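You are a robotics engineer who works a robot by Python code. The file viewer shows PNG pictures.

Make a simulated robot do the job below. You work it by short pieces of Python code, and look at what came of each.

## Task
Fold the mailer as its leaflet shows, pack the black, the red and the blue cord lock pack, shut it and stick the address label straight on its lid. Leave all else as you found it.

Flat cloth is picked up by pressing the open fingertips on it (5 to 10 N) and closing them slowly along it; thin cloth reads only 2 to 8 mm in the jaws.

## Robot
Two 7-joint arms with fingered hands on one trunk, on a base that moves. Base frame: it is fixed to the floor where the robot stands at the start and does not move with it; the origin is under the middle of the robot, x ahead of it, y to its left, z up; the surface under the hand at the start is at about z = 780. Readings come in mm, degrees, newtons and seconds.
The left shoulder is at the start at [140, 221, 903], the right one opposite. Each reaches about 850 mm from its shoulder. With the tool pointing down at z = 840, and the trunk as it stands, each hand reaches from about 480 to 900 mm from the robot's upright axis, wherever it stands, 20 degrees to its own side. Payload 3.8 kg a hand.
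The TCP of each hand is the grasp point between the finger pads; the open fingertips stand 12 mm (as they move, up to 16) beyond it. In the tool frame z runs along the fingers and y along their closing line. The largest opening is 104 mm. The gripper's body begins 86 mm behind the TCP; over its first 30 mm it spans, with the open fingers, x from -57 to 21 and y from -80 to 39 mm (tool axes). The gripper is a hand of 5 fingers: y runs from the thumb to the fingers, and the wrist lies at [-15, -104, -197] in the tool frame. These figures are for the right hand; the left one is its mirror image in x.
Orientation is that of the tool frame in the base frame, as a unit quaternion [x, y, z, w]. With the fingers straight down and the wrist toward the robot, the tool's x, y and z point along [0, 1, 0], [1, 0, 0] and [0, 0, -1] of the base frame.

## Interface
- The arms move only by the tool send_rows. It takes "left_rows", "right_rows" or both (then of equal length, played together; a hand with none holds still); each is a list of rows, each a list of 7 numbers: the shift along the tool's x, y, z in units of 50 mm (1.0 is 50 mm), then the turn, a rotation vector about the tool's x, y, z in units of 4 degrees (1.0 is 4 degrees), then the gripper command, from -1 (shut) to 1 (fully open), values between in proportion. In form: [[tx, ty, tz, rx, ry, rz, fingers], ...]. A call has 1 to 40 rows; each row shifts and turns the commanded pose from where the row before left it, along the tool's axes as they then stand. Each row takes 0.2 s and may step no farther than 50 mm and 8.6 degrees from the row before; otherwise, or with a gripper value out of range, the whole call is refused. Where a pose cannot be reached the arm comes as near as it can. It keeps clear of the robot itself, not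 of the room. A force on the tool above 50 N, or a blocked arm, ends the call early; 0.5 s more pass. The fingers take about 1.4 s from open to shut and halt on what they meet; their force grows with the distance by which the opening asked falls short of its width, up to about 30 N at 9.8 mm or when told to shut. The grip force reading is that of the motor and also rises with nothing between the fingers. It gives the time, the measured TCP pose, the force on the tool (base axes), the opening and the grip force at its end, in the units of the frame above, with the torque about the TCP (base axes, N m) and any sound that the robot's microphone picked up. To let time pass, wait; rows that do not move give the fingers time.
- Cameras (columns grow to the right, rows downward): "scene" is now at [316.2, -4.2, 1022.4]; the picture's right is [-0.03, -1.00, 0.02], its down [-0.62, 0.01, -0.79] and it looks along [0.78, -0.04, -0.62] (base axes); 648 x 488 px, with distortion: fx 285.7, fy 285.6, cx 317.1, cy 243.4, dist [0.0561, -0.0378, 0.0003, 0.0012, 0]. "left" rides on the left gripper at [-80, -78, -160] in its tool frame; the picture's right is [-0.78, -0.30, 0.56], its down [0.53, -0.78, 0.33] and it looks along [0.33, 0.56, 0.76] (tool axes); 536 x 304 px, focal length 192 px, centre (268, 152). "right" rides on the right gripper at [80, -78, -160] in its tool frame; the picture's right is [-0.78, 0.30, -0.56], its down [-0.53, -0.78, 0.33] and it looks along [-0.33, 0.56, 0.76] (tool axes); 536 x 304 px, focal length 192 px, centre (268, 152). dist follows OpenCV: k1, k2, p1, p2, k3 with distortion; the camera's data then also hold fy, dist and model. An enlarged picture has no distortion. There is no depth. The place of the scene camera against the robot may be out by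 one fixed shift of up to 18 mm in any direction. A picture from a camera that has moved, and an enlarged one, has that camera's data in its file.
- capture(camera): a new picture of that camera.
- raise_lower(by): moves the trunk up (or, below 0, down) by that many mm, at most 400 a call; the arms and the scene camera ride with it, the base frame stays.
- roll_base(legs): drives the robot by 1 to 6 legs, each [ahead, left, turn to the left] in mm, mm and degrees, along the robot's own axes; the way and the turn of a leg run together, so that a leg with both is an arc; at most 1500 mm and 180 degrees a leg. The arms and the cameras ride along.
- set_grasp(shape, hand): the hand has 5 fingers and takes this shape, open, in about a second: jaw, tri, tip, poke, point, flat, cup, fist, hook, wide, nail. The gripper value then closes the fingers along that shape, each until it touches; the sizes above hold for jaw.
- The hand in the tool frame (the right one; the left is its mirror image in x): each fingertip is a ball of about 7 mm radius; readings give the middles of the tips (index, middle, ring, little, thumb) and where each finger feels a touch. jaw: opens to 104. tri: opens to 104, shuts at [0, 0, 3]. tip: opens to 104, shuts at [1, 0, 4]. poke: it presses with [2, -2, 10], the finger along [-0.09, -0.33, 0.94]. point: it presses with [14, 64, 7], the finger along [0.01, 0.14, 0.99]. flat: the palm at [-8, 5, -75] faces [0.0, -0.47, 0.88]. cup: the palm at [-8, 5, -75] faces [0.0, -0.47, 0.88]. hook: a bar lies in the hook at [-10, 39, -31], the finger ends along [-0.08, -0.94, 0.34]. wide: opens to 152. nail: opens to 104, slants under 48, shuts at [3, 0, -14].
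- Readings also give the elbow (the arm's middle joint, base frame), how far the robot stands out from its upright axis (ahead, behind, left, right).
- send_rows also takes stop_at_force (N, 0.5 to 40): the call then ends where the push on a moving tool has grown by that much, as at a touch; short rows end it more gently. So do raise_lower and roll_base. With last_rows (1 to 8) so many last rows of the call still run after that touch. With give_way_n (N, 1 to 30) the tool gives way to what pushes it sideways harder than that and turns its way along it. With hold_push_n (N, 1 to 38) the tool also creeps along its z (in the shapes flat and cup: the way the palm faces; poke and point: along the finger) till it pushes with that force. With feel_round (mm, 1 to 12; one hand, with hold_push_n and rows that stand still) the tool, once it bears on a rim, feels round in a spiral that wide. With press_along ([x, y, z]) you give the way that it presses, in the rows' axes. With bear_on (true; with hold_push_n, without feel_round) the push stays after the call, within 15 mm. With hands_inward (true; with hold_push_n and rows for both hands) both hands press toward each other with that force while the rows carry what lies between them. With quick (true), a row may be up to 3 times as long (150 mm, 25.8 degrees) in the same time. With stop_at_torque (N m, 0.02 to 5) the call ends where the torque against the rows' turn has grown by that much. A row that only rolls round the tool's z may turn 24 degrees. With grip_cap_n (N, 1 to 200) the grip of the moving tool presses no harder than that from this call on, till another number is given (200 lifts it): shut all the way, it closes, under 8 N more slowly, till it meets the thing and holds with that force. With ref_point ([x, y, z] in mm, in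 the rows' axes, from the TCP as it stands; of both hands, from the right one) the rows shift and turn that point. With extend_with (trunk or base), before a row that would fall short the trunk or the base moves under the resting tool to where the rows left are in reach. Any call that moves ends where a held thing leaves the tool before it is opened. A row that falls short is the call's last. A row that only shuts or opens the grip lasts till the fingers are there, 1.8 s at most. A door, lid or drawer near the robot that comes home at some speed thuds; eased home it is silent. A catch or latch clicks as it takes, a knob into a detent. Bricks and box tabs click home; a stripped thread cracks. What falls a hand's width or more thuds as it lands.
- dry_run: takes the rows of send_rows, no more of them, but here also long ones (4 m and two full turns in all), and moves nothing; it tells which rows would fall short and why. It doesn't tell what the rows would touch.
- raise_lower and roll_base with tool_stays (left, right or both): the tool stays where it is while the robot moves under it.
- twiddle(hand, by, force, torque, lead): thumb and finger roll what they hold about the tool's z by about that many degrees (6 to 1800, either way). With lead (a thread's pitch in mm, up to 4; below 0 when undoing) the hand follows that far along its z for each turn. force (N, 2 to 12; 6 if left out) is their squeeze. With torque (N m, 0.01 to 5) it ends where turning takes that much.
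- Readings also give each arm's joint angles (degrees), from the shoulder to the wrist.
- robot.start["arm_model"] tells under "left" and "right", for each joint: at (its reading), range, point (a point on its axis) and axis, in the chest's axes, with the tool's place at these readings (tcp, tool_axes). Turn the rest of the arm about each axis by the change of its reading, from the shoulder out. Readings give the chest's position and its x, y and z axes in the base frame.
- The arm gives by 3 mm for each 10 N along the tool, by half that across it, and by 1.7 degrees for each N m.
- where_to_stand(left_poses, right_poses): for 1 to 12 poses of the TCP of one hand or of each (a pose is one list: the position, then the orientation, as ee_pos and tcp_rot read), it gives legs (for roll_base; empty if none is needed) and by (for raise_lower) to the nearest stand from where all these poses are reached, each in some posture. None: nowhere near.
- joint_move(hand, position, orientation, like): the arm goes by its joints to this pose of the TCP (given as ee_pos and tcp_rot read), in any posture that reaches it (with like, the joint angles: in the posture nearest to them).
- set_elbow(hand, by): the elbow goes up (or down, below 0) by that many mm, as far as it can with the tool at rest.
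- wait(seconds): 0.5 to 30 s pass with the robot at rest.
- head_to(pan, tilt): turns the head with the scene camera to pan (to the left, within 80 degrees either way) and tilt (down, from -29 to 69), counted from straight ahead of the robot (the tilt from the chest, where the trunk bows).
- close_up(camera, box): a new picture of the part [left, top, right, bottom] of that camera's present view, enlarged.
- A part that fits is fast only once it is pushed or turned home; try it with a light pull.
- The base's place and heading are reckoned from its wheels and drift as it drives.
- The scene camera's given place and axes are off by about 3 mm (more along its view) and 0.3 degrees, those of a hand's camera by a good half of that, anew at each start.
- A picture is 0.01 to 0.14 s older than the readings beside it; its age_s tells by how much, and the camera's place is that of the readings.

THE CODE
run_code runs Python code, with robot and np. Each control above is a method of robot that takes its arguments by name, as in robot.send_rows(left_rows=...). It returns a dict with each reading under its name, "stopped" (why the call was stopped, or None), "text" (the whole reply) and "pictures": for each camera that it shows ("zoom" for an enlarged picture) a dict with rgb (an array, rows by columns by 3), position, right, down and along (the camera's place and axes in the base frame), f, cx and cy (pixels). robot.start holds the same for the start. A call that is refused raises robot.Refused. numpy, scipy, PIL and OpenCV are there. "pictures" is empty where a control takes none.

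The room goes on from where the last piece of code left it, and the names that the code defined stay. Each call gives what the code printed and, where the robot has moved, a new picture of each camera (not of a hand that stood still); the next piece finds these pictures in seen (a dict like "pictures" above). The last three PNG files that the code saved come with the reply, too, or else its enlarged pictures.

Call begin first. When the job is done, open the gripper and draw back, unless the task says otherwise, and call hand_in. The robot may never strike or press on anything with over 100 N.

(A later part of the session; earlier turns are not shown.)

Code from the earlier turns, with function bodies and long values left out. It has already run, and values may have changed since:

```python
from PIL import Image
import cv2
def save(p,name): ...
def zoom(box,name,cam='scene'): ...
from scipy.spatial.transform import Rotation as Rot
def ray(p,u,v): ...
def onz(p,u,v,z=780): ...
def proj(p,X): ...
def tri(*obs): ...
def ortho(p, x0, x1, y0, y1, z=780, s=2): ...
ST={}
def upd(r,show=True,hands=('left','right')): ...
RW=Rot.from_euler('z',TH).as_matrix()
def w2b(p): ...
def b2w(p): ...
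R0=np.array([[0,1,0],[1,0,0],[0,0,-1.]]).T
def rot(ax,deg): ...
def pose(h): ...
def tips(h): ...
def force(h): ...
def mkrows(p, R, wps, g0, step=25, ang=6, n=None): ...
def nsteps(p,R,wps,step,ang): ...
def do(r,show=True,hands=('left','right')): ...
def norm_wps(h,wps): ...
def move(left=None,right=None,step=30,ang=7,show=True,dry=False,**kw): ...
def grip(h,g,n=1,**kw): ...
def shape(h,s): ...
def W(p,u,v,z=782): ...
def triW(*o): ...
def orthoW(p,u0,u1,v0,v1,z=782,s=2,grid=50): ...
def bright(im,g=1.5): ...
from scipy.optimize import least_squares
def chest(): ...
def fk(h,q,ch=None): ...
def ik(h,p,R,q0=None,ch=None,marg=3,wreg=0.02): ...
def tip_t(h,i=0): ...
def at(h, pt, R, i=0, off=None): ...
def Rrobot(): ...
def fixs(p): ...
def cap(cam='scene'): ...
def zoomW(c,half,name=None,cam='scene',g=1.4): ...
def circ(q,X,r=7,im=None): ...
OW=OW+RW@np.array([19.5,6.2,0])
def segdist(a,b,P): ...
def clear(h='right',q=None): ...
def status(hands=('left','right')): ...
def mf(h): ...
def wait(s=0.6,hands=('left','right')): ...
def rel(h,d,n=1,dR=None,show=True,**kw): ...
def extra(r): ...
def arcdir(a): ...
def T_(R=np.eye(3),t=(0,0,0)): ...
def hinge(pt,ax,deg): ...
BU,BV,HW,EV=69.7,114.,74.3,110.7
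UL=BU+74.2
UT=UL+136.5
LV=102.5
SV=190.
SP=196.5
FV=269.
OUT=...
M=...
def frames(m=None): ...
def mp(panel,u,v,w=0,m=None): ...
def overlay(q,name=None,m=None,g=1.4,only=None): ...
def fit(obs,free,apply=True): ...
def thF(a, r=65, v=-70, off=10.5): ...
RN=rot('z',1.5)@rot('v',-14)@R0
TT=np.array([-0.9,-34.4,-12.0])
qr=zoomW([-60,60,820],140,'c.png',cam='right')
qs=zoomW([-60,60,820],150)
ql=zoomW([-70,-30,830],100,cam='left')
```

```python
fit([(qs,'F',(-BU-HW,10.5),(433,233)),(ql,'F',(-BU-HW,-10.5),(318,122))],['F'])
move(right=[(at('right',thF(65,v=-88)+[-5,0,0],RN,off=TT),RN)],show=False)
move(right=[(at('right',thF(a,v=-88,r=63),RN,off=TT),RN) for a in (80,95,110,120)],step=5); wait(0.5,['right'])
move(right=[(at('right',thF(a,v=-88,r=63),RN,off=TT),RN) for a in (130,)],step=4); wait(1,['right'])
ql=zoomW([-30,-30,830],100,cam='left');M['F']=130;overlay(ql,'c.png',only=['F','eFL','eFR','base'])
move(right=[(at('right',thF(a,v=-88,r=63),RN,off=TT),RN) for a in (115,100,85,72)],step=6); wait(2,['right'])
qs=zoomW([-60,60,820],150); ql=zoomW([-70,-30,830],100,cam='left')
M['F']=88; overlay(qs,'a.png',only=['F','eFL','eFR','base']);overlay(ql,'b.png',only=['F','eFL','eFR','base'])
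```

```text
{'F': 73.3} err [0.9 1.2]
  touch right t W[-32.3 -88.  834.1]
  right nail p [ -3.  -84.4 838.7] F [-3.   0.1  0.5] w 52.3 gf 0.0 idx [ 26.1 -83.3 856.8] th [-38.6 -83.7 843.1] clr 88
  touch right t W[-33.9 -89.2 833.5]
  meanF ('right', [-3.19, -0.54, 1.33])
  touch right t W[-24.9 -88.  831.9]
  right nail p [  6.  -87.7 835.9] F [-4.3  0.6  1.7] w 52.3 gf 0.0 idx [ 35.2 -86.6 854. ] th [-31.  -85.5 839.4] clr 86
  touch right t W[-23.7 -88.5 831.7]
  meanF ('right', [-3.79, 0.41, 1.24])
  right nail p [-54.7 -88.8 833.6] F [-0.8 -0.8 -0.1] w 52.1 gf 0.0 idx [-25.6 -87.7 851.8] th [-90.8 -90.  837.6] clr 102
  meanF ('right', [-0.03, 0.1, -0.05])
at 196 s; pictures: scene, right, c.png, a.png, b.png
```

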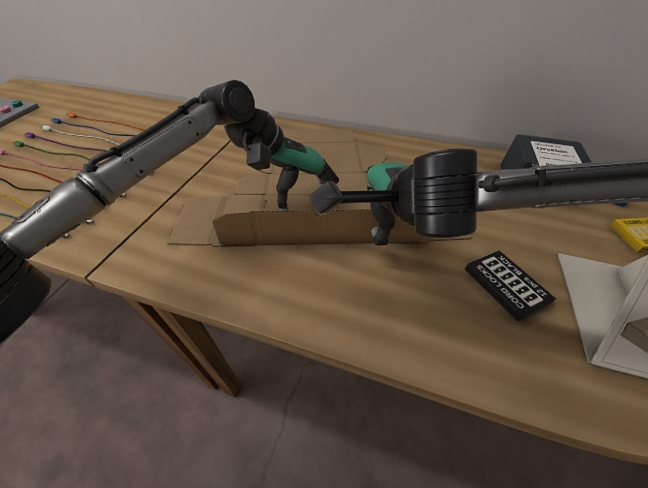

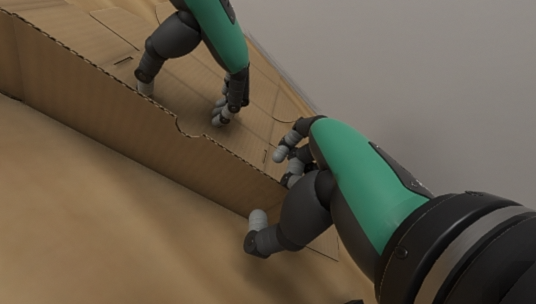

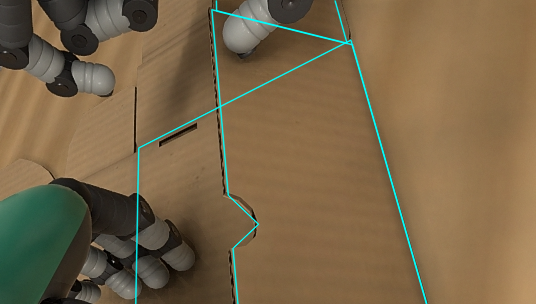

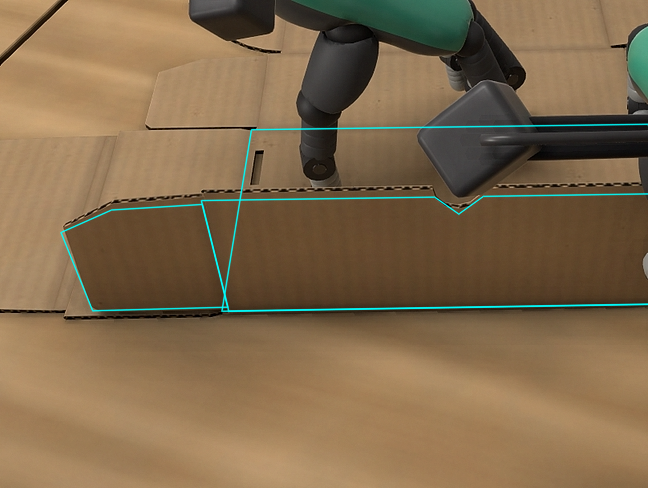

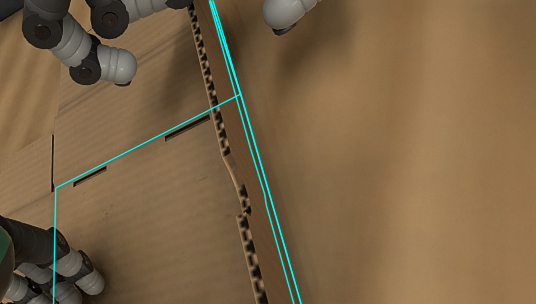

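```python
fit([(qs,'F',(-BU-HW,10.5),(433,186)),(ql,'F',(-BU-HW,-10.5),(222,155))],['F'])
wait(25,['right'])
qs=zoomW([-60,60,820],150); ql=zoomW([-70,-30,830],100,cam='left')
overlay(qs,'a.png',only=['F','eFL','eFR','base']);overlay(ql,'b.png',only=['F','eFL','eFR','base'])
```

```text
{'F': 94.0} err [0.6 1.6]
  meanF ('right', [0.03, 0.01, -0.03])
at 221 s; pictures: scene, a.png, b.png
```

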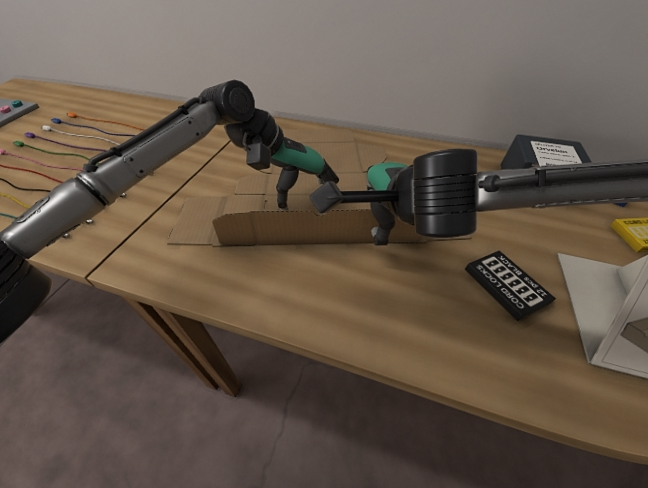

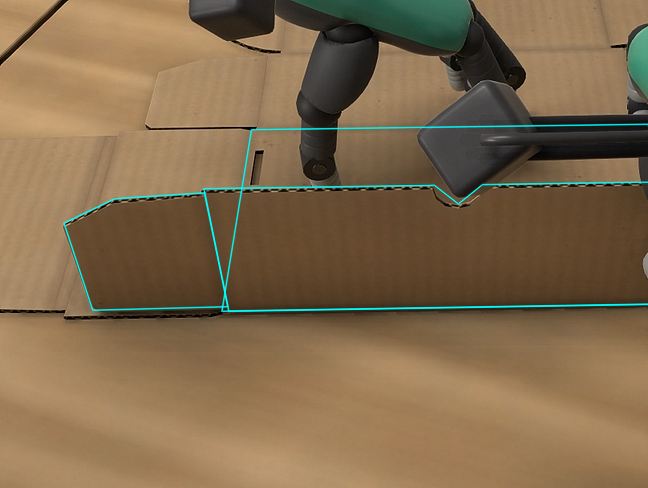

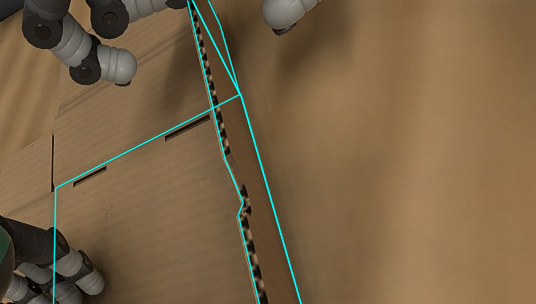

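```python
TI=np.array([0.3,32.7,-10.6])
def ixF(a,r=66,v=-88,off=7.5): return mp('F',-BU-r,v,off,dict(M,F=a))
move(right=[(at('right',ixF(100,r=64),RN,off=TI),RN)],step=6)
for a in (85,75,65,58):
    move(right=[(at('right',ixF(a,r=64),RN,off=TI),RN)],step=4); wait(0.5,['right'])
ql=zoomW([-90,-30,830],100,cam='left');overlay(ql,'c.png',m=dict(M,F=58),only=['F','eFL','eFR','base'])
move(right=[(at('right',ixF(a,r=64),RN,off=TI),RN) for a in (75,90,105)],step=6); wait(1,['right'])
qs=zoomW([-60,60,820],150); ql=zoomW([-70,-30,830],100,cam='left')
M['F']=90; overlay(qs,'a.png',only=['F','eFL','eFR','base']);overlay(ql,'b.png',only=['F','eFL','eFR','base'])
```

```text
touch right m W[ -77.8 -100.7  856. ]
  right nail p [-73.8 -89.9 830.2] F [-0.4  0.1  7.9] w 52.1 gf 0.1 idx [-44.8 -88.7 848.5] th [-110.   -91.2  834. ] clr 107
  touch right m W[ -92.3 -100.5  850. ]
  right nail p [-91.1 -90.7 827. ] F [-1.2  1.   4.3] w 52.1 gf 0.1 idx [-62.  -89.8 845.3] th [-127.2  -91.7  830.9] clr 111
  touch right m W[ -91.8 -100.5  849.5]
  meanF ('right', [-1.29, 1.49, 4.94])
  touch right m W[ -94.6 -103.9  850.7]
  right nail p [-100.5  -93.6  825.4] F [0.8 0.1 0.9] w 52.1 gf 0.1 idx [-71.3 -92.6 843.5] th [-136.7  -94.8  829.5] clr 113
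  touch right m W[ -93.3 -104.3  850.8]
  meanF ('right', [0.11, 0.29, 0.72])
  touch right i W[-86.6 -90.6 841.6]
  right nail p [-111.6  -91.3  824.6] F [ 1.4  0.4 -0.6] w 52.7 gf 0.1 idx [-81.2 -90.6 843.3] th [-147.7  -92.5  828.6] clr 117
  touch right i W[-87.5 -90.4 841.3]
  meanF ('right', [1.47, -0.36, 0.06])
  touch right i W[-95.3 -90.4 838. ]
  right nail p [-118.8  -91.3  821.4] F [1.2 1.2 0. ] w 52.2 gf 0.0 idx [-89.4 -90.2 839.8] th [-154.9  -92.4  825.4] clr 119
  touch right i W[-94.6 -91.  837.3]
  meanF ('right', [1.52, 0.23, 0.0])
  touch right m W[ -64.4 -101.8  856.6]
  right nail p [-68.7 -91.9 830.5] F [-1.1 -1.3  9. ] w 52.3 gf 0.2 idx [-39.5 -90.8 849.2] th [-104.8  -93.   834. ] clr 106
  touch right m W[ -61.1 -100.5  858. ]
  meanF ('right', [-0.21, -1.26, 10.4])
at 232 s; pictures: scene, right, c.png, a.png, b.png
```

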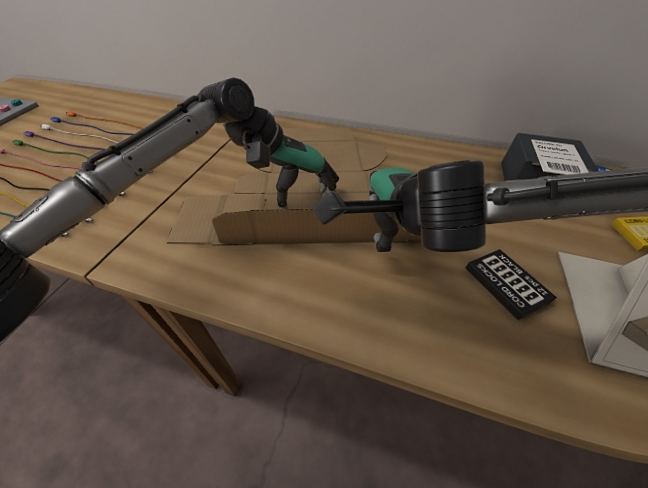

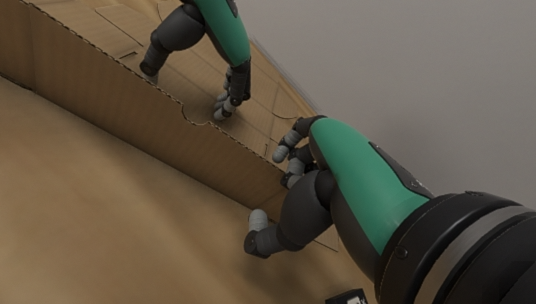

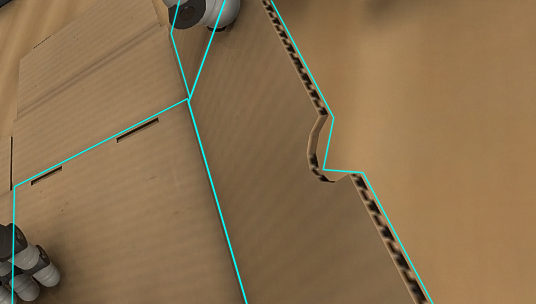

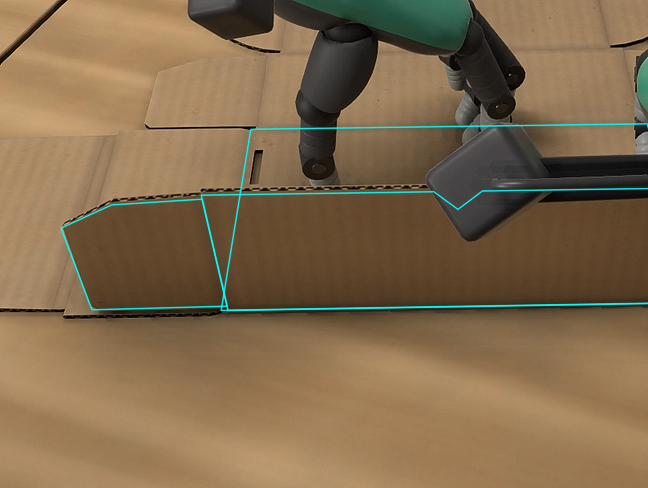

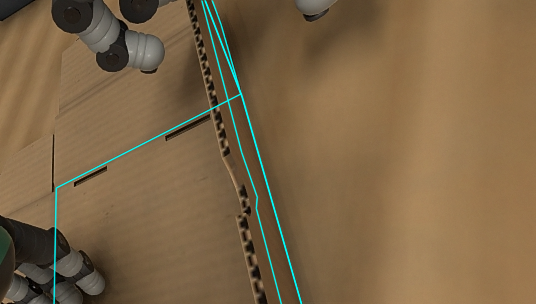

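```python
rel('right',[0,0,12],3); wait(1,['right'])
qs=zoomW([-60,60,820],150); ql=zoomW([-70,-30,830],100,cam='left')
M['F']=90; overlay(qs,'a.png',only=['F','eFL','eFR','base']);overlay(ql,'b.png',only=['F','eFL','eFR','base'])
```

```text
right nail p [-68.1 -91.4 836. ] F [ 0.2 -0.2  0.4] w 52.3 gf 0.0 idx [-38.7 -90.4 854.4] th [-104.3  -92.5  839.9] clr 108
  meanF ('right', [-0.15, 0.08, -0.13])
at 234 s; pictures: scene, right, a.png, b.png
```

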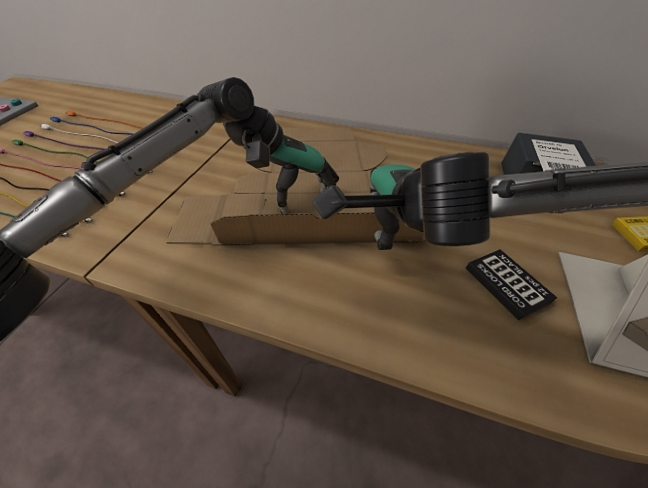

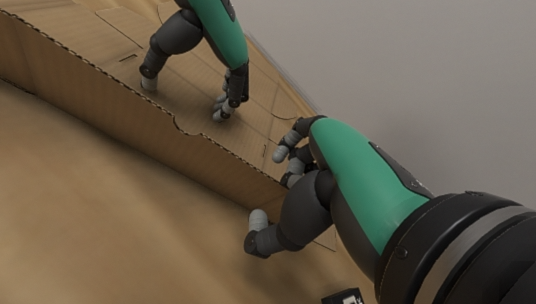

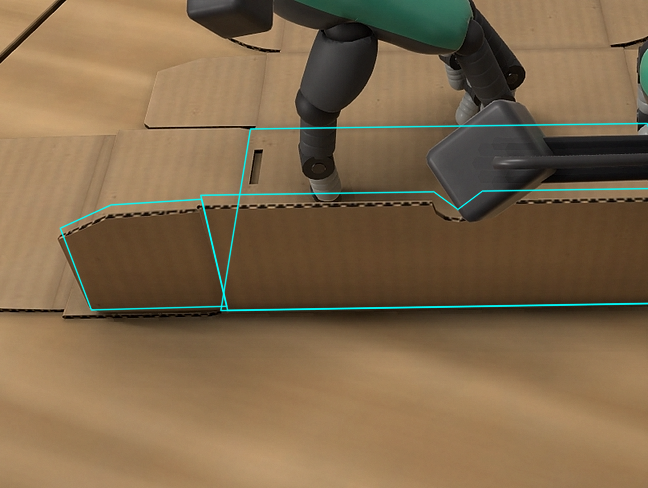

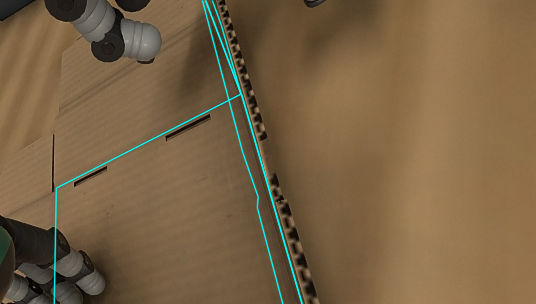

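```python
fit([(qs,'F',(-BU-HW,10.5),(432,201)),(ql,'F',(-BU-HW,-10.5),(259,138))],['F'])
move(right=[(at('right',thF(a,v=-88,r=63),RN,off=TT),RN) for a in (85,95,110,118)],step=5,show=False)
move(right=[(at('right',thF(123,v=-88,r=63),RN,off=TT),RN)],step=3); wait(0.5,['right'])
move(right=[(at('right',thF(a,v=-88,r=63),RN,off=TT),RN) for a in (110,100,85,72)],step=6); 
qs=zoomW([-60,60,820],150); ql=zoomW([-70,-30,830],100,cam='left')
M['F']=88; overlay(qs,'a.png',only=['F','eFL','eFR','base']);overlay(ql,'b.png',only=['F','eFL','eFR','base'])
```

```text
{'F': 85.7} err [0.7 1.8]
  touch right t W[-36.4 -91.8 835. ]
  touch right t W[-29.4 -92.3 833.5]
  right nail p [  0.6 -88.9 837.3] F [-3.4 -0.5  0.4] w 51.3 gf 0.1 idx [ 30.  -87.7 855.7] th [-35.4 -88.1 840.8] clr 90
  touch right t W[-29.1 -92.9 833.8]
  meanF ('right', [-2.96, -0.81, 1.03])
  right nail p [-55.5 -86.1 834.7] F [-1.1 -0.5  0.4] w 51.6 gf 0.0 idx [-26.1 -85.1 853. ] th [-92.  -87.1 837.8] clr 103
at 241 s; pictures: scene, right, a.png, b.png
```

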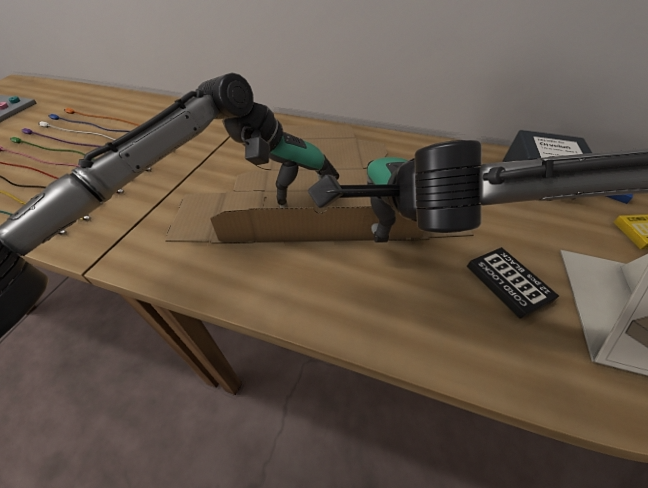

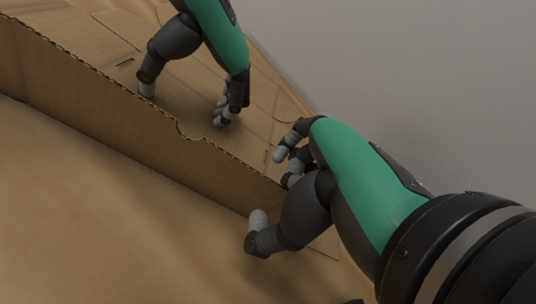

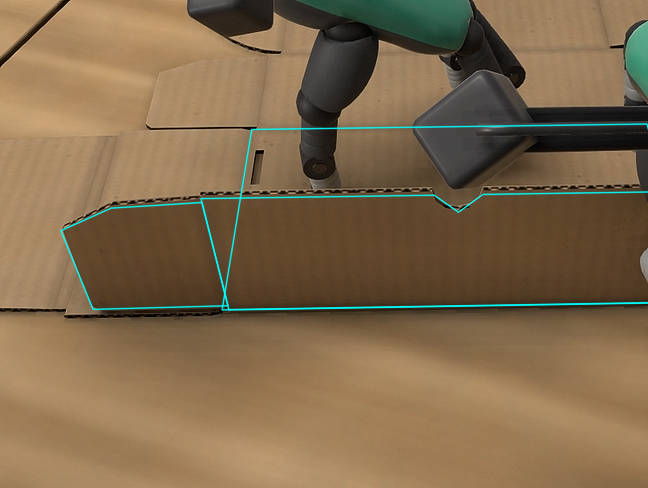

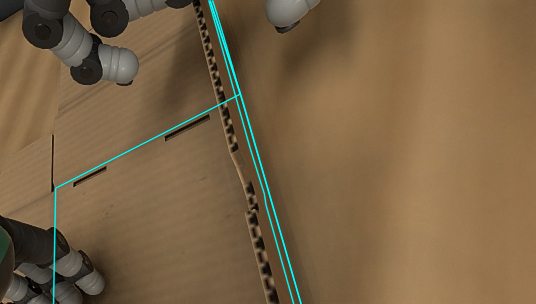

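```python
M['F']=91; QUIET=set()
rel('right',[0,0,60],4,show=False); rel('left',[0,0,100],5,show=False)
move(left=[([60,230,960],rot('z',-10)@R0)],right=[([20,-150,960],rot('z',40)@R0)])
r=do(robot.roll_base(legs=[[100,0,0]],stop_at_force=10)); print(r['robot x, y, heading'],clear())
do(robot.head_to(pan=0,tilt=30),False)
qs=zoomW([110,0,782],330); overlay(qs,'a.png')
```

```text
touch left i W[ 32.8 -25.5 783.8] m W[ 48.  -15.6 783.2] t W[  6.6  69.1 782.7]
  left jaw p [ 59.6 229.6 958.6] F [-0.1  0.2 -0.3] w 73.9 gf 0.0 idx [101.2 216.  954.5] th [ 16.3 236.8 955.7] 
  right nail p [  18.3 -152.1  961.1] F [-0.6 -0.7 -0.1] w 51.6 gf 0.1 idx [  43.4 -130.6  971.8] th [  -8.3 -174.4  972.8] clr 68
  left jaw p [157.  229.  959.7] F [-0.   0.5  0. ] w 73.9 gf 0.0 idx [198.5 215.4 955.6] th [113.7 236.2 956.8] 
  right nail p [ 117.3 -150.7  960.8] F [-0.5  0.3 -0.5] w 51.6 gf 0.0 idx [ 142.4 -129.2  971.5] th [  90.7 -172.9  972.5] clr 32
[65.9, 133.8, 31.9] {'upper': 52, 'fore': 32, 'hand': 223, 'elbow': array([-230., -405., 1122.])}
at 251 s; pictures: scene, right, left, a.png
```

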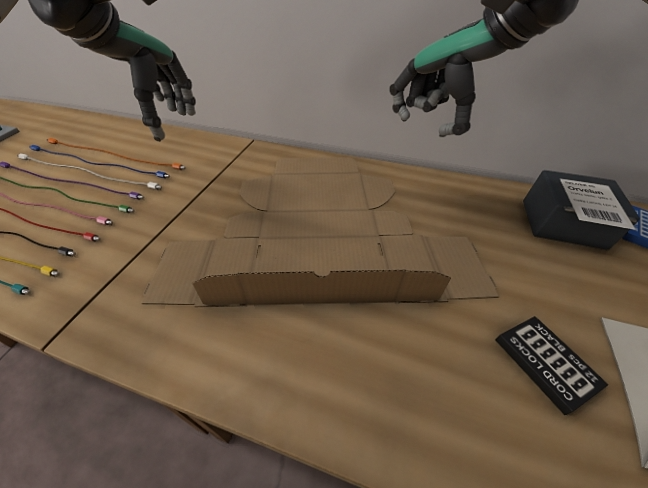

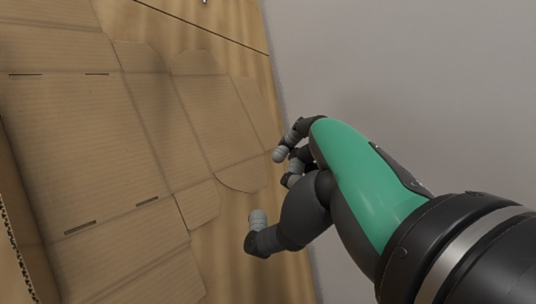

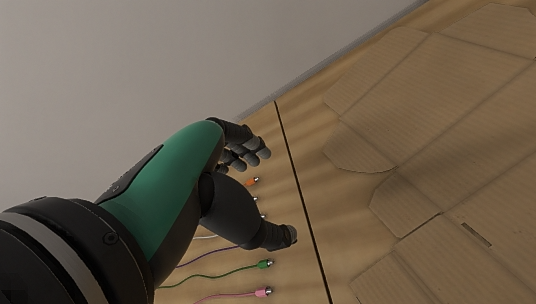

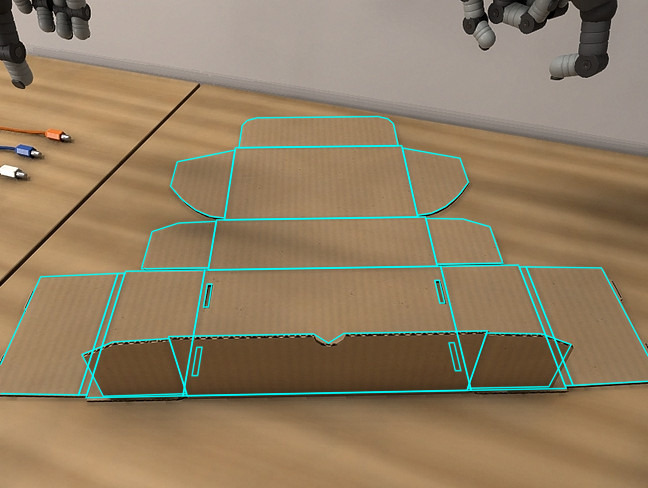

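```python
r=do(robot.roll_base(legs=[[0,110,0]],stop_at_force=10)); print(r['robot x, y, heading'],clear())
def predict(h,wps,nseg=3):
    p,R=pose(h);q=np.array(ST[h+'_joint angles']);worst=999;err=0
    for p1,R1,g in norm_wps(h,wps):
        rv=Rot.from_matrix(R.T@R1).as_rotvec()
        k=int(max(1,np.linalg.norm(p1-p)//50+1,np.degrees(np.linalg.norm(rv))//15+1))
        for j in range(1,k+1):
            q,ep,er=ik(h,p+(p1-p)*j/k,R@Rot.from_rotvec(rv*j/k).as_matrix(),q); err=max(err,ep,er)
            if h=='right': worst=min(worst,min(list(clear(h,q).values())[:3]))
        p,R=p1,R1
    return worst,err,q
_move=move
def move(left=None,right=None,minclr=20,**kw):
    if right is not None and not kw.get('dry'):
        w,e,q=predict('right',right)
        if w<minclr: raise Exception('leaflet clearance %s'%w)
    return _move(left=left,right=right,**kw)
do(robot.head_to(pan=-12,tilt=30),False)
qs=zoomW([110,0,782],330); overlay(qs,'a.png')
RH=rot('z',65)@R0
print(predict('right',[([35,15,900],RH),([35,15,795],RH)]))
RLn=rot('z',21)@rot('v',13)@R0
print(predict('left',[([250,115,860],RLn),([250,115,780],RLn)]))
```

```text
left jaw p [156.5 337.5 959.9] F [ 0.1  0.1 -0.4] w 73.9 gf 0.0 idx [198.  323.8 955.7] th [113.2 344.7 957. ] 
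  right nail p [116.5 -43.9 961.4] F [1.  0.2 0.8] w 51.6 gf 0.0 idx [141.5 -22.4 972.1] th [ 89.8 -66.1 973.1] clr 89
[6.0, 228.3, 32.0] {'upper': 89, 'fore': 91, 'hand': 302, 'elbow': array([-231., -296., 1122.])}
(52, 0, array([-63. , 132.8,  70.3,  98.2, 109.5, -42.1, -23.1]))
(999, 21.5, array([100.4, -13.4, -73.8,  10.9,  52.5, -62.6,  49.9]))
at 255 s; pictures: scene, right, left, a.png
```

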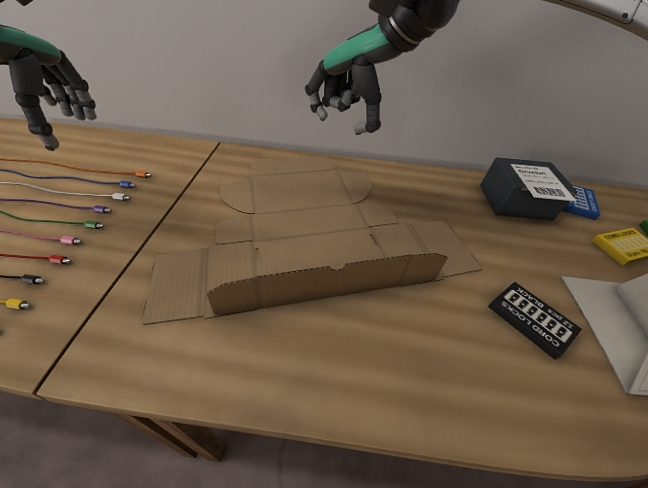

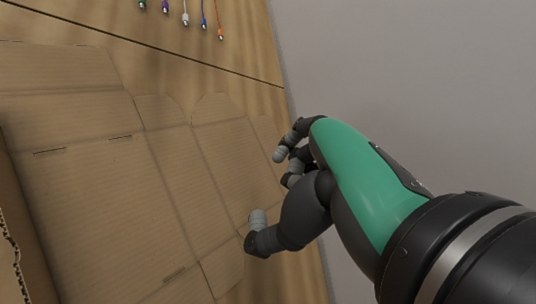

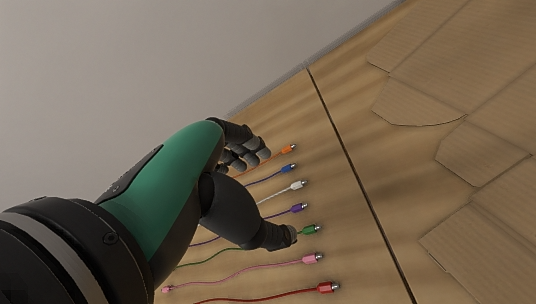

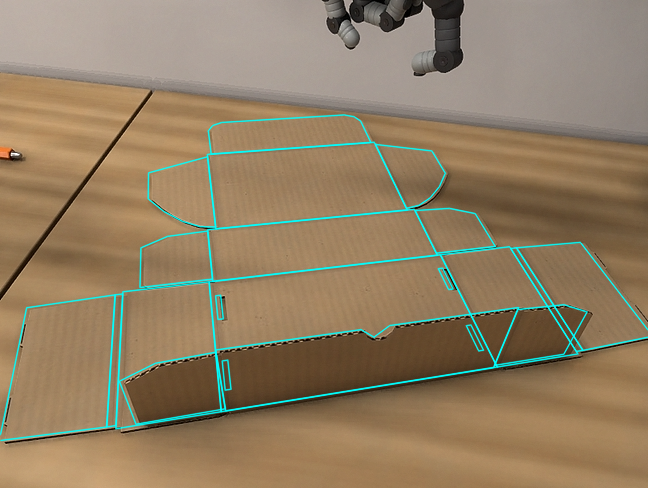

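```python
move(left=[([-60,300,960],rot('z',-100)@rot('v',10)@R0)],right=[([30,0,960],rot('z',55)@R0)])
print(b2w(ST['chest position']),ST['stands out'],ST['trunk travel left (down, up)'])
```

```text
left jaw p [-60.9 300.1 958.6] F [ 0.8 -0.  -0.4] w 73.9 gf 0.1 idx [-74.3 259.9 946.8] th [-53.7 343.2 963.5] 
  right nail p [ 29.3   1.1 959.2] F [0.  0.  0.2] w 51.6 gf 0.1 idx [ 48.   28.3 969.6] th [  9.3 -27.2 971.2] clr 94
[-483.3  104.9 1043.4] [628.0, 386.0, 522.0, 498.0] [-124.0, 332.0]
at 259 s; pictures: scene, right, left
```

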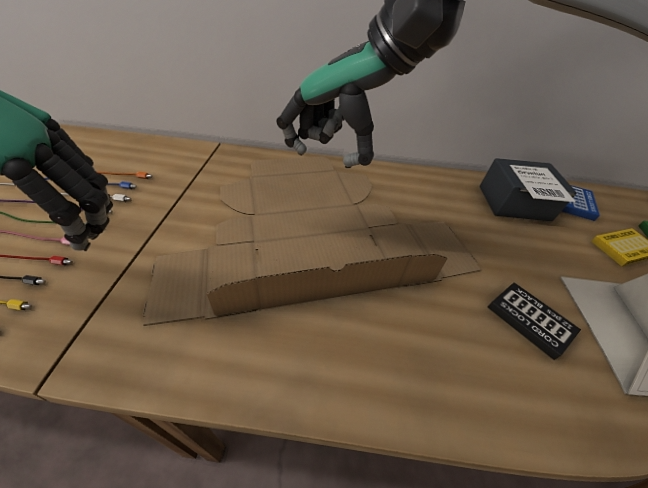

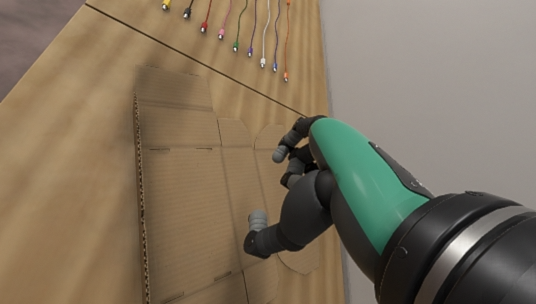

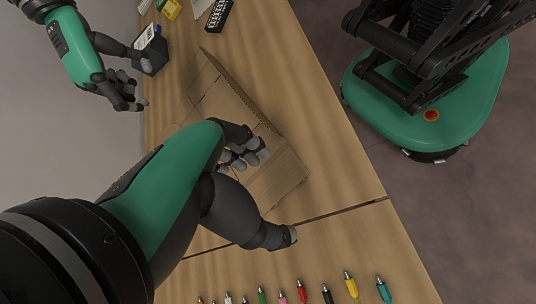

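```python
move(left=[([60,280,960],rot('z',-10)@R0)],right=[([-10,10,960],rot('z',50)@R0)],show=False)
r=do(robot.roll_base(legs=[[55,0,0]],stop_at_force=10)); print(r['robot x, y, heading'],clear())
shape('right','jaw'); shape('left','nail')
RH=rot('z',50)@R0
print(predict('right',[([25,25,900],RH),([25,25,795],RH)]))
RLn=rot('z',12)@rot('v',12)@R0
print(predict('left',[([250,115,860],RLn),([250,115,780],RLn)]))
move(left=[([240,150,900],RLn,-0.3)],right=[([22,25,900],RH,0.4)])
do(robot.head_to(pan=-10,tilt=32),False)
qs=zoomW([110,0,782],330); overlay(qs,'a.png'); ql=zoomW([260,100,782],100,cam='left'); overlay(ql,'b.png'); qr=zoomW([200,120,782],200,cam='right'); overlay(qr,'c.png')
```

```text
left jaw p [112.7 280.9 962.6] F [-1.   0.3  1.1] w 73.9 gf 0.0 idx [154.2 267.1 958.4] th [ 69.4 288.3 959.8] 
  right nail p [ 42.5  10.9 960.4] F [ 0.  -0.5  0.1] w 51.6 gf 0.1 idx [ 63.3  36.3 971.4] th [ 20.  -15.8 971.8] clr 61
[44.5, 254.9, 32.2] {'upper': 61, 'fore': 65, 'hand': 310, 'elbow': array([-218., -335., 1122.])}
(25, 0, array([-57.1, 126.4,  64.9, 119.1,  80.4, -39.5,  20.4]))
(999, 0, array([ 99. ,  -7.2, -74.6,  25.1,  54.6, -72.2,  45.8]))
  left nail p [241.7 151.6 899.7] F [0.5 1.  0.7] w 34.4 gf 0.1 idx [266.1 155.4 910.3] th [220.9 146.2 920.8] 
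  right jaw p [ 21.8  24.7 900.2] F [ 0.8 -0.5  0.2] w 75.1 gf 0.2 idx [ 44.8  61.1 894.6] th [ -4.6  -6.9 896.8] clr 53
at 270 s; pictures: scene, right, left, a.png, b.png, c.png
```

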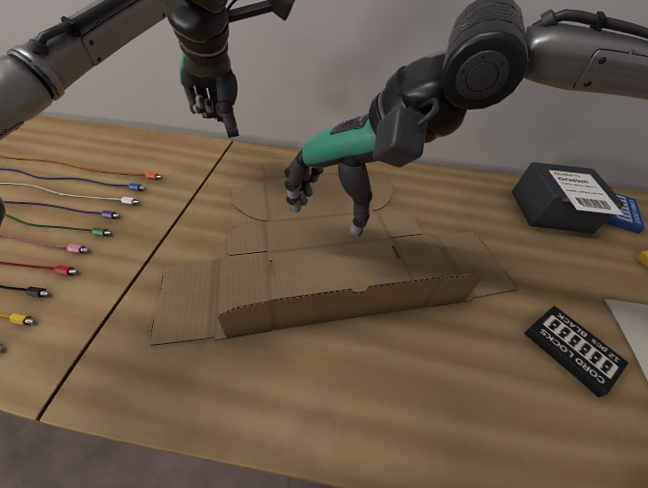

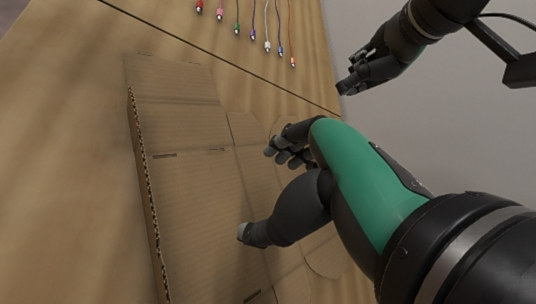

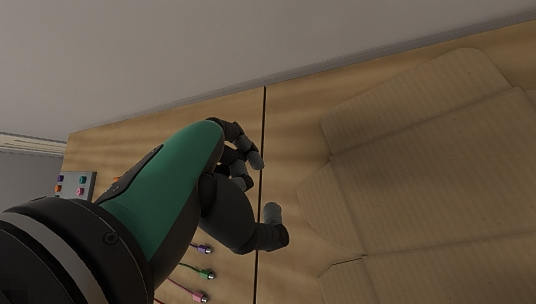

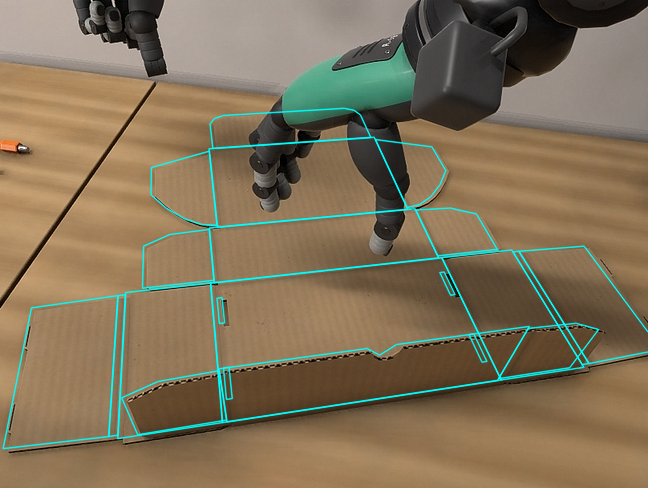

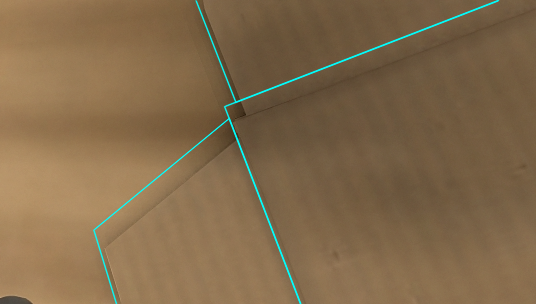

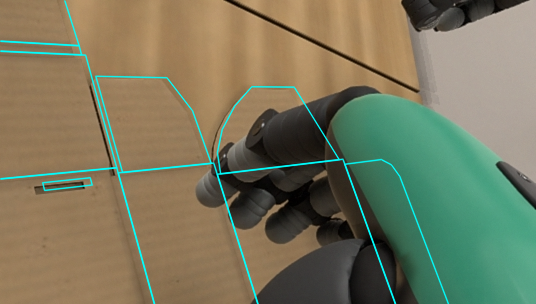

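```python
fit([(qs,'base',(51,105),(226,298)),(qs,'base',(51,-105),(442,273)),(qs,'IL',(-64,FV),(5,451)),(qs,'IR',(64,-FV),(588,248)),(qr,'base',(22.5,105),(35,193))],['x','y','yaw'])
E1=W(ql,237,139);E2=W(ql,104,247);print(E1,E2,mp('wL',UT-5,LV),mp('wL',UL+108,169))
shape('right','tri'); grip('right',0.4,3)
move(right=[([10,35,850],RH)]); move(right=[([10,35,810],RH)],minclr=10)
move(right=[([10,35,785],RH)],step=3,stop_at_force=3,minclr=10)
rel('right',[0,0,0],8,hold_push_n=20,bear_on=True); print(clear())
print(ST['left_fingertips'])
```

```text
{'x': 1.9, 'y': -2.9, 'yaw': 1.4} err [1.9 1.5 0.4 0.5 2.5]
[268.9 108.9 782. ] [244.4 172.7 782. ] [274.7 106.3 782. ] [249.6 172.2 782. ]
  right tri p [ 22.   24.4 900.3] F [ 0.1  0.2 -0.5] w 73.9 gf 0.0 idx [ 44.8  63.1 896.1] th [ -6.9 -10.1 897.5] clr 53
  right tri p [  9.   36.5 849. ] F [ 0.2  1.2 -0.8] w 74.1 gf 0.0 idx [ 31.8  75.2 845. ] th [-19.9   2.  846. ] clr 45
  right tri p [  9.9  36.1 809.6] F [ 0.1  0.1 -0.3] w 74.1 gf 0.2 idx [ 32.6  74.9 805.4] th [-19.    1.6 806.8] clr 44
STOPPED: stopped in row 9 (right hand): the force on the tool changed by as much as was asked; the commanded pose now lies on the row's line, as far along as the tool go
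  touch right m W[ 48.7  60.4 781.8]
  right tri p [ 11.8  34.  794.2] F [0.4 0.6 0.5] w 74.2 gf 0.1 idx [ 34.5  72.8 790.1] th [-17.1  -0.5 791.3] clr 40
  touch right m W[ 48.3  63.  782.5] t W[-22.3  -1.9 782.6]
  right tri p [ 12.6  35.7 794.2] F [-0.4 -2.5 21.8] w 74.8 gf 0.0 idx [ 34.3  74.6 790.3] th [-17.2   0.4 790.5] clr 42
{'upper': 42, 'fore': 47, 'hand': 322, 'elbow': array([-199., -324., 1102.])}
[[-1.5, 25.1, -14.0], [8.7, -2.0, -47.1], [25.4, -7.4, -54.8], [35.6, -7.5, -62.3], [-1.2, -26.1, -14.9]]
at 278 s; pictures: scene, right
```

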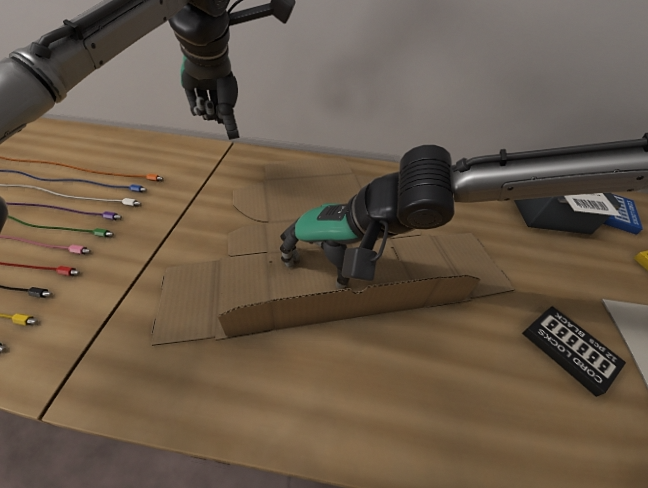

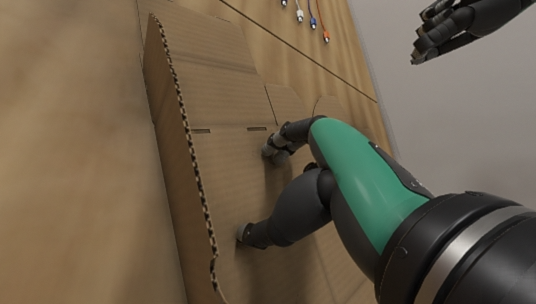

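```python
QUIET={'right'}
RLn=rot('z',16)@rot('v',12)@R0
TIL=np.array(ST['left_fingertips'][0])
move(left=[(at('left',[279,127,830],RLn,off=TIL),RLn),(at('left',[279,127,797],RLn,off=TIL),RLn)])
r=move(left=[(at('left',[279,127,780],RLn,off=TIL),RLn)],step=1.5,stop_at_force=2.5)
rel('left',[0,0,0],3,hold_push_n=3,press=[0,0,-1]); print(ST['left_joint angles'])
dn=np.array([-np.cos(np.radians(18)),-np.sin(np.radians(18)),0])
for i in range(7):
    rel('left',3*dn,2); wait(0.5,['left'])
    if mf('left')@dn<-5.5: break
zoomW([265,122,785],45,'a.png',cam='left')
```

```text
left nail p [251.6 123.8 786.7] F [ 0.3 -0.1  0.3] w 35.3 gf 0.0 idx [278.4 129.8 795.2] th [230.3 116.5 806.7] 
STOPPED: stopped in row 9 (left hand): the force on the tool changed by as much as was asked; the commanded pose now lies on the row's line, as far along as the tool got
  touch left i W[284.  125.  780.5]
  left nail p [253.4 119.9 779.3] F [-0.8  0.5  0.8] w 35.5 gf 0.0 idx [280.1 126.1 787.9] th [232.1 112.4 799.2] 
  touch left i W[285.1 123.9 781.3]
  left nail p [253.2 120.  779.2] F [1.1 0.1 4.1] w 36.0 gf 0.0 idx [279.9 126.3 787.8] th [231.9 112.4 799.1] 
[101.1, -13.5, -81.4, 12.2, 61.7, -68.7, 45.4]
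  touch left i W[283.7 124.6 779. ]
  left nail p [251.7 119.5 778.5] F [ 1.1 -0.2  4.2] w 37.8 gf 0.1 idx [279.6 126.2 787.3] th [230.3 112.  798.3] 
  touch left i W[282.8 125.  779.2]
  meanF ('left', [1.58, 0.08, 4.55])
  touch left i W[279.5 123.4 781.5]
  left nail p [248.1 119.1 779.4] F [ 1.8 -0.1  4. ] w 35.7 gf 0.0 idx [274.8 125.5 787.1] th [226.7 111.6 799.2] 
  touch left i W[278.9 123.4 780.6]
  meanF ('left', [1.1, 0.53, 3.74])
  touch left i W[276.4 122.  779.9]
  left nail p [244.7 117.  779.4] F [ 0.4 -0.   4.1] w 36.4 gf 0.0 idx [271.4 124.  788. ] th [223.3 109.6 799.2] 
  touch left i W[274.1 122.5 781.6]
  meanF ('left', [0.93, -0.39, 3.37])
  touch left i W[272.2 122.9 780.1]
  left nail p [242.1 117.8 778.9] F [ 0.3 -0.1  2.8] w 35.7 gf 0.1 idx [269.2 123.3 787.4] th [220.7 110.3 798.7] 
  touch left i W[272.4 122.6 780.6]
  meanF ('left', [0.39, 0.39, 3.63])
  touch left i W[266.4 123.  782.1]
  left nail p [240.1 116.4 779. ] F [ 2.9 -0.1  3.6] w 37.5 gf 0.0 idx [268.7 123.5 786.9] th [218.8 108.9 798.8] 
  touch left i W[266.6 121.8 781. ]
  meanF ('left', [4.2, 0.35, 4.03])
  touch left i W[263.7 120.9 782. ]
  left nail p [239.3 115.3 779.6] F [8.9 1.6 3.1] w 38.2 gf 0.1 idx [268.7 123.  786.7] th [218.  107.8 799.4] 
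  touch left i W[263.6 121.4 781.6]
  meanF ('left', [9.59, 0.7, 3.06])
at 291 s; pictures: scene, right, left, a.png
```

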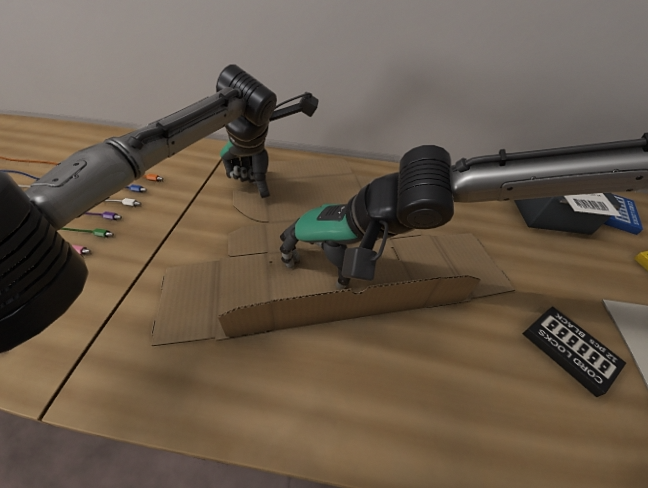

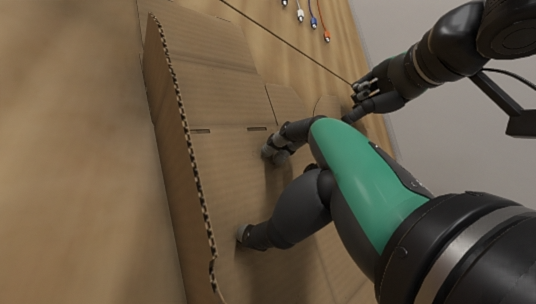

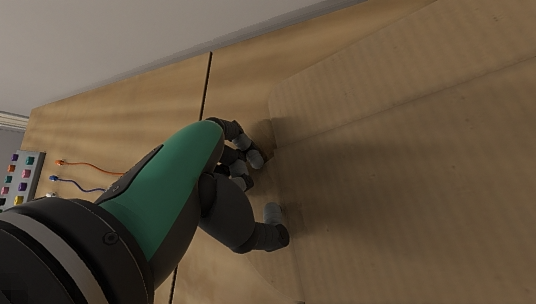

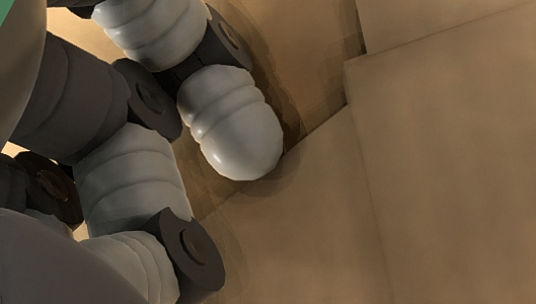

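```python
C0=np.array([70,0,782.])
def radial(h,i=0):
    t=tips(h)[i]-[0,0,4]; d=t-C0; d[1]=0; return d/np.linalg.norm(d),np.linalg.norm(d)
for k,dz in enumerate((8,15,25,25)):
    rd,rr=radial('left'); tg=np.array([-rd[2],0,rd[0]])
    pr=-rd+np.array([0,-0.15,0])
    rel('left',tg*dz-rd*dz*dz/(2*rr),max(4,dz//3),hold_push_n=5,press=pr/np.linalg.norm(pr)); wait(0.5,['left'])
    if np.linalg.norm(mf('left'))<1.5: break
qs=zoomW([170,60,820],220,'a.png')
```

```text
touch left i W[263.  123.1 786.7]
  left nail p [242.2 117.5 784.6] F [ 8.3  1.6 -0.5] w 35.1 gf 0.2 idx [268.8 123.1 793.5] th [221.  110.  804.5] 
  touch left i W[266.  118.5 787.4]
  meanF ('left', [8.24, 1.74, -0.2])
  touch left i W[263.9 120.  802.4]
  left nail p [241.3 118.2 800.2] F [ 2.7  2.  -0.1] w 34.8 gf 0.0 idx [267.4 124.3 808.5] th [220.2 110.6 820.2] 
  touch left i W[264.1 120.  802.7]
  meanF ('left', [3.27, 1.82, -0.15])
  touch left i W[260.3 118.9 825.9]
  left nail p [236.6 117.5 825. ] F [4.8 0.5 0.3] w 36.1 gf 0.0 idx [264.5 123.6 832.1] th [215.4 109.9 844.9] 
  touch left i W[260.3 119.5 826.6]
  meanF ('left', [5.32, 0.94, -0.41])
  left nail p [227.3 115.9 848.7] F [-0.   0.7 -0.2] w 33.5 gf 0.0 idx [251.6 120.5 858.4] th [206.1 108.4 868.7] 
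  meanF ('left', [-0.44, -0.08, 0.06])
at 300 s; pictures: scene, left, a.png
```

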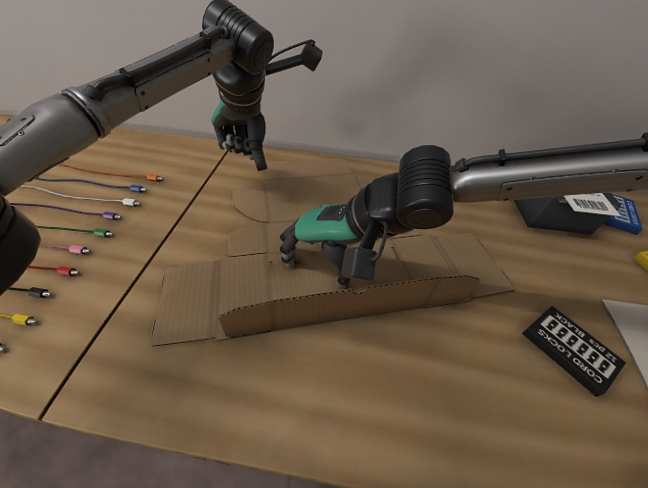

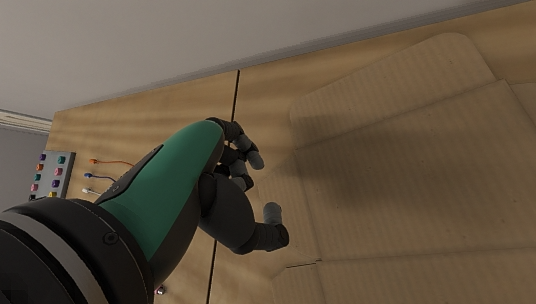

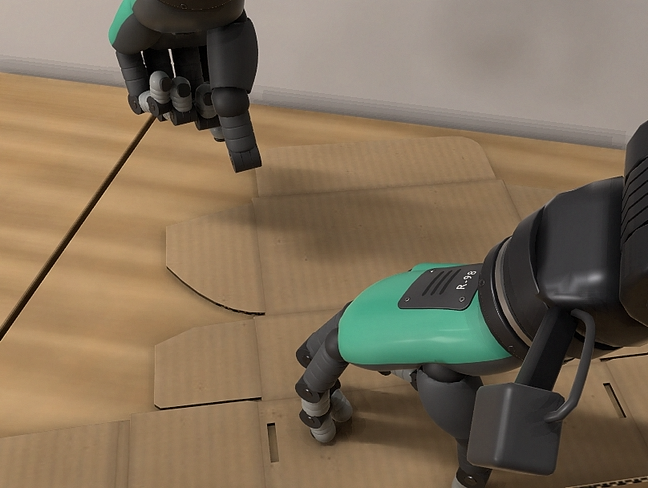

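```python
ql=zoomW([260,115,782],70,'a.png',cam='left')
RLn=rot('z',16)@rot('v',7)@R0
move(left=[(at('left',[279,126,830],RLn,off=TIL),RLn),(at('left',[279,126,797],RLn,off=TIL),RLn)])
r=move(left=[(at('left',[279,126,780],RLn,off=TIL),RLn)],step=1.5,stop_at_force=2.5)
rel('left',[0,0,0],3,hold_push_n=4,press=[0,0,-1])
for i in range(8):
    rel('left',3*dn,2,show=False); wait(0.5,['left'])
    if mf('left')@dn<-7: break
status(['left'])
zoomW([265,122,785],45,'b.png',cam='left')
```

```text
left nail p [254.1 119.6 783.2] F [-0.1  0.8  0.4] w 35.9 gf 0.0 idx [281.1 124.7 794. ] th [231.3 111.9 801.2] 
STOPPED: stopped in row 8 (left hand): the force on the tool changed by as much as was asked; the commanded pose now lies on the row's line, as far along as the tool got
  touch left i W[279.5 122.3 781.1]
  left nail p [253.5 120.3 776.9] F [-0.2 -0.1  1.8] w 35.8 gf 0.0 idx [279.4 125.6 788.4] th [230.6 112.6 794.8] 
  touch left i W[279.4 122.4 781.1]
  left nail p [253.  120.4 776.9] F [ 0.4 -1.1  3.3] w 35.8 gf 0.0 idx [278.9 125.7 788.5] th [230.1 112.7 794.7] 
  touch left i W[275.5 122.9 780.6]
  touch left i W[275.9 122.5 779.2]
  meanF ('left', [1.16, -0.16, 3.64])
  touch left i W[273.8 121.9 781.2]
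  touch left i W[274.1 122.4 781.2]
  meanF ('left', [1.24, 0.8, 3.53])
  touch left i W[268.3 120.8 780.1]
  touch left i W[267.7 121.2 779.4]
  meanF ('left', [0.92, -0.58, 3.23])
  touch left i W[268.4 120.5 780. ]
  touch left i W[267.8 120.4 780.3]
  meanF ('left', [1.4, 0.26, 3.65])
  touch left i W[263.8 120.  782.4]
  touch left i W[263.8 120.  782.1]
  meanF ('left', [3.83, -0.32, 4.45])
  touch left i W[261.9 122.2 782.7]
  touch left i W[263.  122.2 782.4]
  meanF ('left', [8.35, -0.07, 4.9])
  left nail p [238.3 117.3 777.4] F [ 8.  -0.2  3.9] w 38.4 gf 0.0 idx [266.4 124.3 787.3] th [215.3 109.4 795.2]
at 312 s; pictures: scene, left, a.png, b.png
```

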